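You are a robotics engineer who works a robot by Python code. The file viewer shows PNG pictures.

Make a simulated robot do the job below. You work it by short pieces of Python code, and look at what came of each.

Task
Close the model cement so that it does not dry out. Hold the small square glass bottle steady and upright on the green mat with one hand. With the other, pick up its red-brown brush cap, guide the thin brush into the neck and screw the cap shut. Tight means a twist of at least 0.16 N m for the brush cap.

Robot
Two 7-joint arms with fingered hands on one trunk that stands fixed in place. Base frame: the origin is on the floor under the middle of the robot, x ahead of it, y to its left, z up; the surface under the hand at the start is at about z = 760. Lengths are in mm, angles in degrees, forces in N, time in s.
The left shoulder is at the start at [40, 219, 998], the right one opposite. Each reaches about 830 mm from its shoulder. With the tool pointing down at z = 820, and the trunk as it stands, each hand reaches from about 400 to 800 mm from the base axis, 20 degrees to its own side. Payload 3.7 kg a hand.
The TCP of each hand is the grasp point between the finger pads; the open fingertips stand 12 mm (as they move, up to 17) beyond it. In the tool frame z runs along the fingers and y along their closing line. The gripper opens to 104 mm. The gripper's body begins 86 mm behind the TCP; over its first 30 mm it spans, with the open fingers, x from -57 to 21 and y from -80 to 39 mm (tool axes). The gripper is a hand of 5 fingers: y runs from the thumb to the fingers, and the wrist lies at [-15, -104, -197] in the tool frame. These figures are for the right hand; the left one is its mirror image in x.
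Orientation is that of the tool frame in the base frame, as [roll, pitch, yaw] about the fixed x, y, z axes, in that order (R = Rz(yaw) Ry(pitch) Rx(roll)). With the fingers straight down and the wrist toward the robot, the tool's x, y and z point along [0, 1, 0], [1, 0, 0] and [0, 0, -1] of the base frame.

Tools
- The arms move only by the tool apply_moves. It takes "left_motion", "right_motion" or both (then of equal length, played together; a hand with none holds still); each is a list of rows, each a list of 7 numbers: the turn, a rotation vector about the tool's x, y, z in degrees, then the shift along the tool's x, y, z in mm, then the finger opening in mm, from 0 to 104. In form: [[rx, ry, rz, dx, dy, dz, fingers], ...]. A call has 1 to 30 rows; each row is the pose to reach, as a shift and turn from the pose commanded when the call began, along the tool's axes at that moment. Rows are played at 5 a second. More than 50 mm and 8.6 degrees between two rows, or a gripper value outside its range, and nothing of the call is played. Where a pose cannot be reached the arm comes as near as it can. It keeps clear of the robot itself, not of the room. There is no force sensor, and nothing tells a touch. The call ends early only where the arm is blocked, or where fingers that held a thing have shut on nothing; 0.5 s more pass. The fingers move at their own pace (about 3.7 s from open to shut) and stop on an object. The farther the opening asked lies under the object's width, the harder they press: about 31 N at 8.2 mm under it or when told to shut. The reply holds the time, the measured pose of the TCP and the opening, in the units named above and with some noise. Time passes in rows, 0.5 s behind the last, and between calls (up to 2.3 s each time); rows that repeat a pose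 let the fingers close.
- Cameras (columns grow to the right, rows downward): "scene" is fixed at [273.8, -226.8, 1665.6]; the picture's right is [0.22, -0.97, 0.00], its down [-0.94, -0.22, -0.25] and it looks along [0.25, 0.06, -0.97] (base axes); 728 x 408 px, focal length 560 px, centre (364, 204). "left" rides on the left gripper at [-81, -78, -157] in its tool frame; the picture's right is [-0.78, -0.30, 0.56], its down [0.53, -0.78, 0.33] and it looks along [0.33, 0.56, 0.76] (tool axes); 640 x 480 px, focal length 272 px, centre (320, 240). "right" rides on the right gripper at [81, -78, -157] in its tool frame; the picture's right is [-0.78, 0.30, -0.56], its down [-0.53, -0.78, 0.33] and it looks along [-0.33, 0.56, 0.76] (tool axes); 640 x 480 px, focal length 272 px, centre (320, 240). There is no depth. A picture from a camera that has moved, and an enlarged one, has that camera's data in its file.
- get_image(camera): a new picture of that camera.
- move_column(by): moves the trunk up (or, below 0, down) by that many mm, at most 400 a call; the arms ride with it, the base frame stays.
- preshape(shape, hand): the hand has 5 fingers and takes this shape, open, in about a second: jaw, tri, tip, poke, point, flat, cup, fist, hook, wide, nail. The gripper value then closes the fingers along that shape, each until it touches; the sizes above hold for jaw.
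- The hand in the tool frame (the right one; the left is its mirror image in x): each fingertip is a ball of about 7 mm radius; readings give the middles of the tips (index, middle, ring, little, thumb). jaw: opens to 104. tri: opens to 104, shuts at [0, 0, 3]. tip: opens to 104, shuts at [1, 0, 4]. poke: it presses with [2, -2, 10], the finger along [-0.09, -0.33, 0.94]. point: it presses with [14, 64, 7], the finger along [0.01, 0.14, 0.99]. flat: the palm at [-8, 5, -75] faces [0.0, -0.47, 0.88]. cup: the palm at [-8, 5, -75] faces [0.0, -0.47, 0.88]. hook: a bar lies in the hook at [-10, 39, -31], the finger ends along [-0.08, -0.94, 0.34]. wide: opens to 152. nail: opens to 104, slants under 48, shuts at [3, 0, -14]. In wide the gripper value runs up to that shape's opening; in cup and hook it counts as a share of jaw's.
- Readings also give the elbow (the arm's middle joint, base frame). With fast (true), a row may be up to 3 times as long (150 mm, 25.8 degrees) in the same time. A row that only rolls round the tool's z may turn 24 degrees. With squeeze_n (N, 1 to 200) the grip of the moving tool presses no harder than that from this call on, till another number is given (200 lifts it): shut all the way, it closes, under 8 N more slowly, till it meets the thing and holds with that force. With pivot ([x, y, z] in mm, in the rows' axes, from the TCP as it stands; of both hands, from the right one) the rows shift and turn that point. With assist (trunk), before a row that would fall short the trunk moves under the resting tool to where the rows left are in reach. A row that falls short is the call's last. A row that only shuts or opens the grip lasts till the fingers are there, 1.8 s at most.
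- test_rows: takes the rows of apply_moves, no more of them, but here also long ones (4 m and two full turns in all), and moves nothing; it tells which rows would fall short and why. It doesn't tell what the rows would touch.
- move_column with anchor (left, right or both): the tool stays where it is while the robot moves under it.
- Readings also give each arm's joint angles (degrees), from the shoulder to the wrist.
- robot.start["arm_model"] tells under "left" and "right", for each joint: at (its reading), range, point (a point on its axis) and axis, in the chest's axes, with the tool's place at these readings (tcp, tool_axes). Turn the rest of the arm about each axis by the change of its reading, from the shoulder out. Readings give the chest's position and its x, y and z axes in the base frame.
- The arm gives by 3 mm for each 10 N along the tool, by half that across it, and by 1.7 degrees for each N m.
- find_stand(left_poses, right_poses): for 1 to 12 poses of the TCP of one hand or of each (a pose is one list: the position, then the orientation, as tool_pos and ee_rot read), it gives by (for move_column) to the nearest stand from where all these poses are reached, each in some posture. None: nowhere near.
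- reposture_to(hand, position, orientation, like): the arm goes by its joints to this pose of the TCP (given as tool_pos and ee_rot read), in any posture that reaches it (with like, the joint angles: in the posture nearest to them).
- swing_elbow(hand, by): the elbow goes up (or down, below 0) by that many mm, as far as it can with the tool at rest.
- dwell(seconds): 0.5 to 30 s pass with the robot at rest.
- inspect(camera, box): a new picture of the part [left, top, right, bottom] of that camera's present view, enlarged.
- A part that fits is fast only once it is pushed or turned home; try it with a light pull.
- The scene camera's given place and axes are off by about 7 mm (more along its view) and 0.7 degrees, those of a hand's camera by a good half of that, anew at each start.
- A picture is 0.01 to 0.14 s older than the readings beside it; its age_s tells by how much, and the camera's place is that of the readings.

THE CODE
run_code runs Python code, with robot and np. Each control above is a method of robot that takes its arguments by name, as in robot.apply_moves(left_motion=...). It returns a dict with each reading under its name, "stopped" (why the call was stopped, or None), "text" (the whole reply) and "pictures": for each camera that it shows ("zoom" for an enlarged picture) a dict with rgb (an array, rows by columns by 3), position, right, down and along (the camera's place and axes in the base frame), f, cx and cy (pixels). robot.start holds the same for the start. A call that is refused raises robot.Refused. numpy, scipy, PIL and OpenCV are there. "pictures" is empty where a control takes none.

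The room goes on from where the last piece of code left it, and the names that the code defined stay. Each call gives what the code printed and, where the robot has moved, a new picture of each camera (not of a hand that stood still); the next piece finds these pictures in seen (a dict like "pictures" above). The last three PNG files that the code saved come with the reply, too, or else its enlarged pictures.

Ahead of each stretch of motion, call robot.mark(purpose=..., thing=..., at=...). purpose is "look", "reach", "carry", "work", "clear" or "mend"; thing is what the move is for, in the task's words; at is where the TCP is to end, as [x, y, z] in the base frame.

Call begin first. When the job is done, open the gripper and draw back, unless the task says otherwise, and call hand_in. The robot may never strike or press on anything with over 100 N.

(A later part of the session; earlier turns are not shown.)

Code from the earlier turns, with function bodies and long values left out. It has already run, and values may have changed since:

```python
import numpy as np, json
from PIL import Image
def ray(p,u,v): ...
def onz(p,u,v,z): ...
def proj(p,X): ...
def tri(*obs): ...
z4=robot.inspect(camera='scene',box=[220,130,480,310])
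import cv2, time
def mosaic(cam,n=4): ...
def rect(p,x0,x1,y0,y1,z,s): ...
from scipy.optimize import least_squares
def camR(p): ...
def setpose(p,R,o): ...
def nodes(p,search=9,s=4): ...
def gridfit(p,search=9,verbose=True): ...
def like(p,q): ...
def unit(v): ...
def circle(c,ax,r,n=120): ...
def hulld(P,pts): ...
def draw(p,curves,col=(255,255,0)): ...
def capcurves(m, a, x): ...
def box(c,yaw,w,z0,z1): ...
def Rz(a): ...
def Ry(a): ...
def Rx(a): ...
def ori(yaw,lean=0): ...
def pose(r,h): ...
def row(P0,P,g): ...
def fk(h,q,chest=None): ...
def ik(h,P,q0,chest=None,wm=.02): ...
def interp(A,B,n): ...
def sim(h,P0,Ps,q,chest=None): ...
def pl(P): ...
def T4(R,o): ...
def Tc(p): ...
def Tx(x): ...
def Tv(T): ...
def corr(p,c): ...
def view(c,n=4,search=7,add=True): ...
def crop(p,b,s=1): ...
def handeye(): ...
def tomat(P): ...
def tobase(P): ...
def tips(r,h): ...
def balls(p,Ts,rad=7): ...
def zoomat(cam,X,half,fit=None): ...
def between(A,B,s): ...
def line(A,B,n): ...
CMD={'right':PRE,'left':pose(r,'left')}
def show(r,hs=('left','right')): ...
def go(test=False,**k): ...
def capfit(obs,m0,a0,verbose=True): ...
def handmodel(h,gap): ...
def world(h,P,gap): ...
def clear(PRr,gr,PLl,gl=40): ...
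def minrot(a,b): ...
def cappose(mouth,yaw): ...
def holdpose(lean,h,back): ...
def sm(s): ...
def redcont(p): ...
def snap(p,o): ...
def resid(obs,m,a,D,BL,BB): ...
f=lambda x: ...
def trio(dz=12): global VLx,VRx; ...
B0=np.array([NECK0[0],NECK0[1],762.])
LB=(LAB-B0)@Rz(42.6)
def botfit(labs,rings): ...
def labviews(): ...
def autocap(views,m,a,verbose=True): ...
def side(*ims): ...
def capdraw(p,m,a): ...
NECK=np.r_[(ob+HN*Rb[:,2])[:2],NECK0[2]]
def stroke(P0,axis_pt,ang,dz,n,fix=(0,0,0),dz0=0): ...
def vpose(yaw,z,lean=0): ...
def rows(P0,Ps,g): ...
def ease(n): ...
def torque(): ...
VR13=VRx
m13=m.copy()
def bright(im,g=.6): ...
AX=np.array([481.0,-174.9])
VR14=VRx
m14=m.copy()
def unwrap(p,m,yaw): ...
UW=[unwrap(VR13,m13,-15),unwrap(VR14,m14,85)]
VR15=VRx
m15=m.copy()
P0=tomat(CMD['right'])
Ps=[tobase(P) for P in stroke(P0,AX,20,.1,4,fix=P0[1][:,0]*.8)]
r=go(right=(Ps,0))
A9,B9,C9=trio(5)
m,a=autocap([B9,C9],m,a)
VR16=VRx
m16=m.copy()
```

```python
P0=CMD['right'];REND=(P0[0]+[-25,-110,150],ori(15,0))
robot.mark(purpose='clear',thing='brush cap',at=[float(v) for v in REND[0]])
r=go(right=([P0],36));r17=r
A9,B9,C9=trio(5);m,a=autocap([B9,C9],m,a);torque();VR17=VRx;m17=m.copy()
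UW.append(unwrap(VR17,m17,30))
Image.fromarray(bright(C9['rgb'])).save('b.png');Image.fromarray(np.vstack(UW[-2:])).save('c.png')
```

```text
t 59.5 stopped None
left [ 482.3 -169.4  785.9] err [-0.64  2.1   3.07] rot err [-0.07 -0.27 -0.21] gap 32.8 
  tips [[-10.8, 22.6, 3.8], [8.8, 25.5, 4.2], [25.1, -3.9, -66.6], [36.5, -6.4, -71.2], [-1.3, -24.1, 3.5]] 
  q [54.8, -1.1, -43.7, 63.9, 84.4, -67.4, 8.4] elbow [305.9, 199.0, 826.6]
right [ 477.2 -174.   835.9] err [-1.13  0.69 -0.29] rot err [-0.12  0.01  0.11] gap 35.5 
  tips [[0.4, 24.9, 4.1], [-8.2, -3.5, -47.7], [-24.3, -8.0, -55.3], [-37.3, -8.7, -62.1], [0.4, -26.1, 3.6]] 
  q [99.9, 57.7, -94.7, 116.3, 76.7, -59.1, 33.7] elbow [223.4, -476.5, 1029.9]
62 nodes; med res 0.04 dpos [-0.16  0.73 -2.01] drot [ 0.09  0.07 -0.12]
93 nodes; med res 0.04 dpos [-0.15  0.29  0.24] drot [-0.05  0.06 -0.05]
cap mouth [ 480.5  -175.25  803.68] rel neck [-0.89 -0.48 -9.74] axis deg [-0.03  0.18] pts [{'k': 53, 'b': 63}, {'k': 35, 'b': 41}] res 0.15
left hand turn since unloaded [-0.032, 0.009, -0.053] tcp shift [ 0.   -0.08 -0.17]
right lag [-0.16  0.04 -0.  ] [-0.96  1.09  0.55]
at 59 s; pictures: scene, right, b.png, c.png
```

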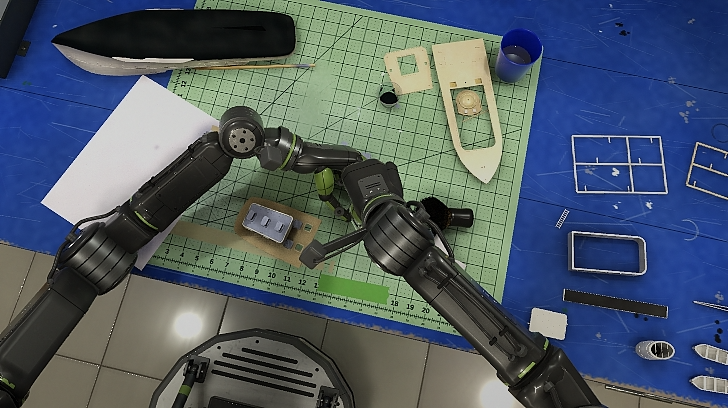

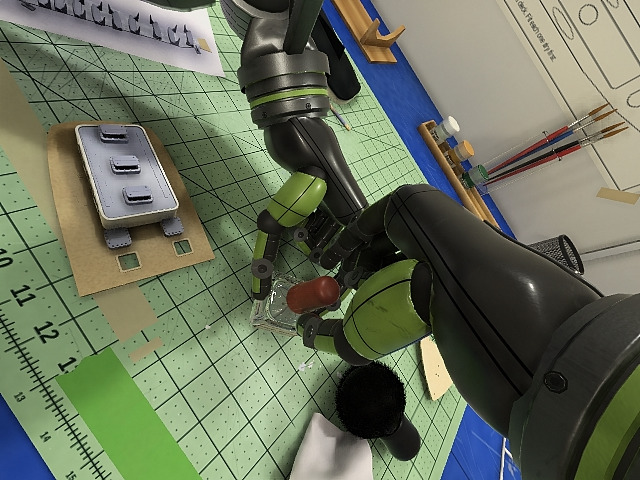

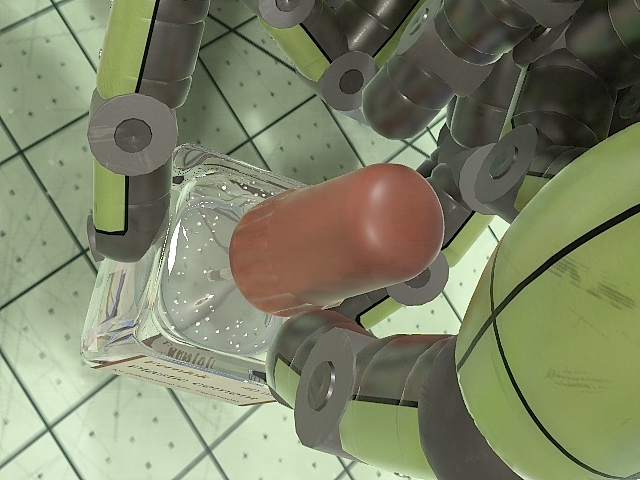

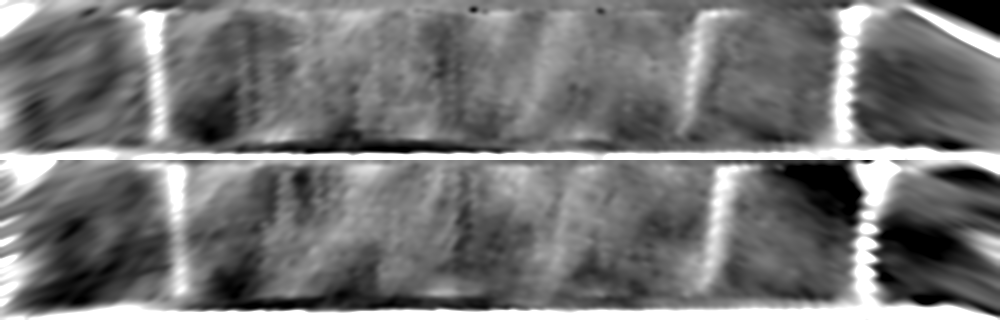

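```python
P0=CMD['right'];L0=CMD['left'];n=15
LEND=(L0[0]-130*L0[1][:,2]+[0,15,30],L0[1])
PsR=[];PsL=[]
for k in range(1,n+1):
    s=min(1,k/12);p=P0[0].copy();p[2]+=(REND[0]-P0[0])[2]*sm(s);p[:2]+=(REND[0]-P0[0])[:2]*sm((s-.3)/.7)
    PsR.append((p,P0[1]))
    q=between(L0,LEND,sm((k-6)/9));PsL.append((q[0]+[0,0,2*min(1,k/2)],q[1]))
t=go(test=True,right=(PsR,60),left=(PsL,66))
if 'every row is in reach' in t:
    robot.mark(purpose='clear',thing='closed glass bottle',at=[float(v) for v in REND[0]])
    r=go(right=(PsR,[36]*3+[70]*12),left=(PsL,66))
    VLx=view('left',add=False);VRx=view('right',add=False)
    A=zoomat('scene',NECK,30);B=zoomat('left',NECK-[0,0,8],45,VLx);C=zoomat('right',NECK-[0,0,8],45,VRx)
    m,a=autocap([A,B,C],m,a)
    Image.fromarray(side(B['rgb'],C['rgb'])).save('a.png')
    Image.fromarray(np.vstack([z4['pictures']['zoom']['rgb'],robot.inspect(camera='scene',box=[220,130,480,310])['pictures']['zoom']['rgb']])).save('b.png')
```

```text
every row is in reach
left fingertips at the last pose, as now bent (base frame): [[565.0, -107.0, 903.0], [576.0, -103.0, 888.0], [603.0, -36.0, 917.0], [610.0, -27.0, 911.0], [537.0, -69.0, 895.0]]
right fingertips at the last pose, as now bent (base frame): [[475.0, -272.0, 982.0], [454.0, -294.0, 1034.0], [460.0, -310.0, 1041.0], [465.0, -321.0, 1048.0], [431.0, -298.0, 983.0]]
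t 62.9 stopped None
left [557.4 -84.6 897.4] err [0.41 1.14 2.52] rot err [ 0.21 -0.03 -0.08] gap 66.5 
  tips [[-9.6, 40.4, 3.6], [8.9, 39.9, 3.3], [24.6, -7.1, -54.8], [37.6, -7.8, -61.6], [-0.4, -41.0, 2.4]] 
  q [72.6, 1.5, -35.5, 46.5, 91.9, -81.8, 2.8] elbow [346.3, 217.7, 916.4]
right [ 453.3 -286.6  984.7] err [-0.03 -1.91 -1.49] rot err [-0.12  0.01  0.11] gap 70.7 
  tips [[-0.6, 42.0, 4.4], [-8.0, -4.1, -46.0], [-24.3, -8.0, -55.3], [-37.3, -8.7, -62.1], [0.4, -42.7, 3.3]] 
  q [114.7, 69.0, -83.9, 105.8, 100.7, -78.9, 10.3] elbow [159.1, -506.6, 1053.5]
111 nodes; med res 0.03 dpos [ 0.57  0.42 -1.19] drot [-0.04 -0.06 -0.03]
203 nodes; med res 0.03 dpos [-0.15  0.23  0.73] drot [-0.07 -0.03 -0.03]
cap mouth [ 480.41 -174.7   803.39] rel neck [ -0.98   0.07 -10.03] axis deg [0.6  0.29] pts [{'k': 63, 'b': 66}, {'k': 61, 'b': 60}, {'k': 63, 'b': 65}] res 0.14
at 63 s; pictures: scene, right, left, a.png, b.png
```

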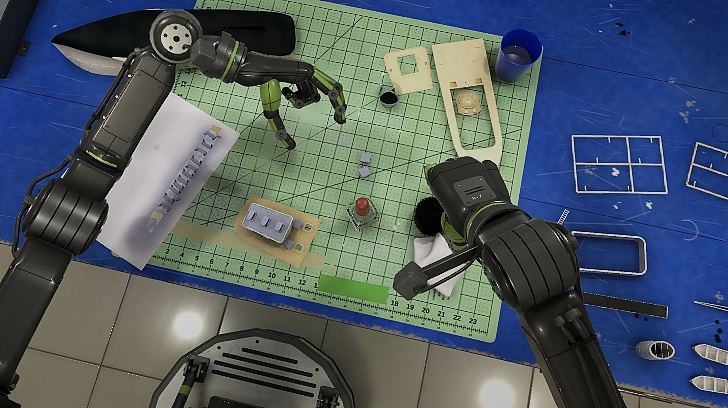

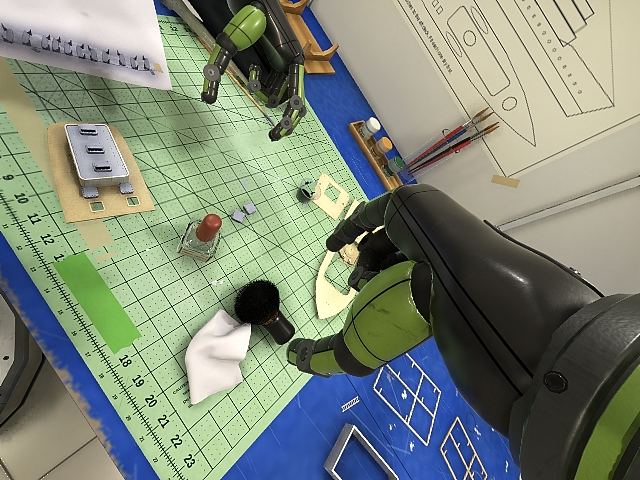

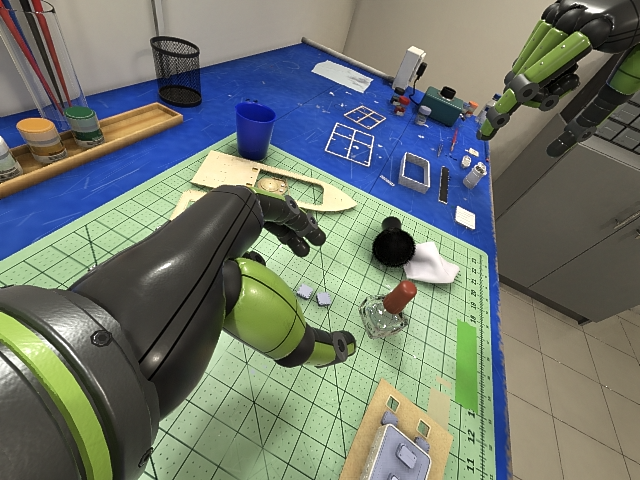

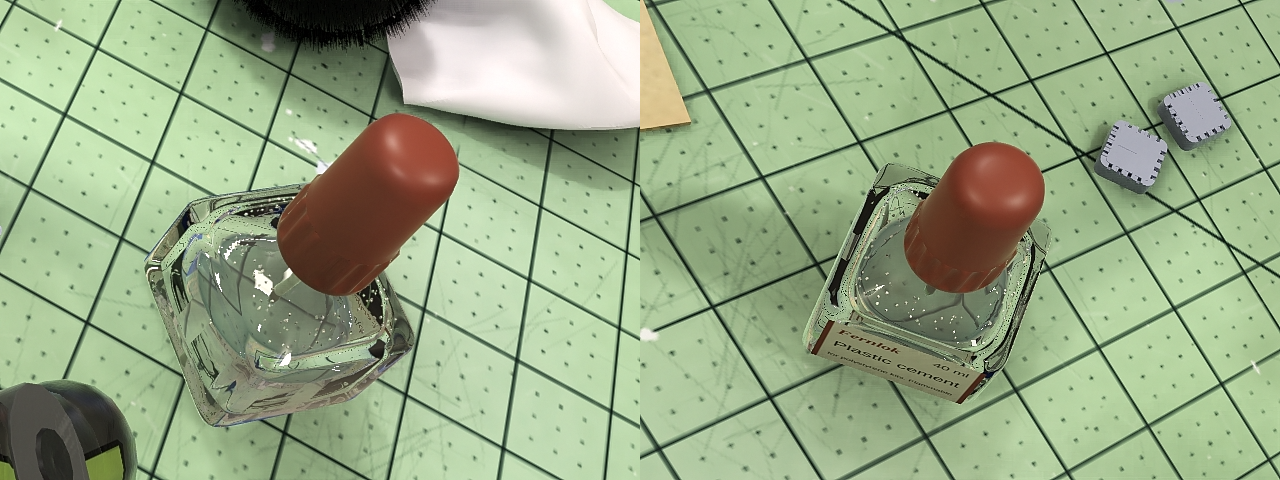

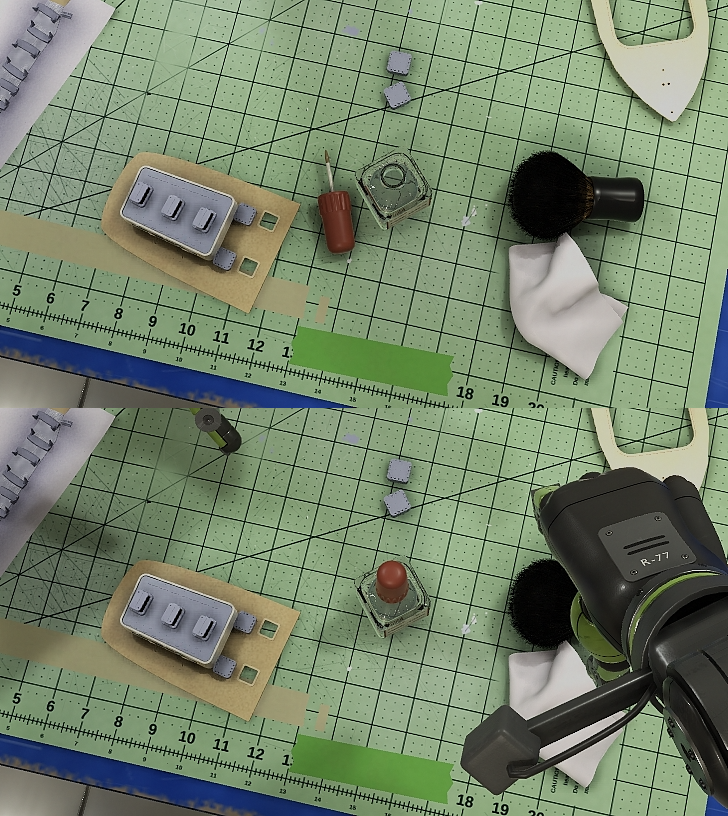

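Request:
hand_in()

```text
Handed in.
```

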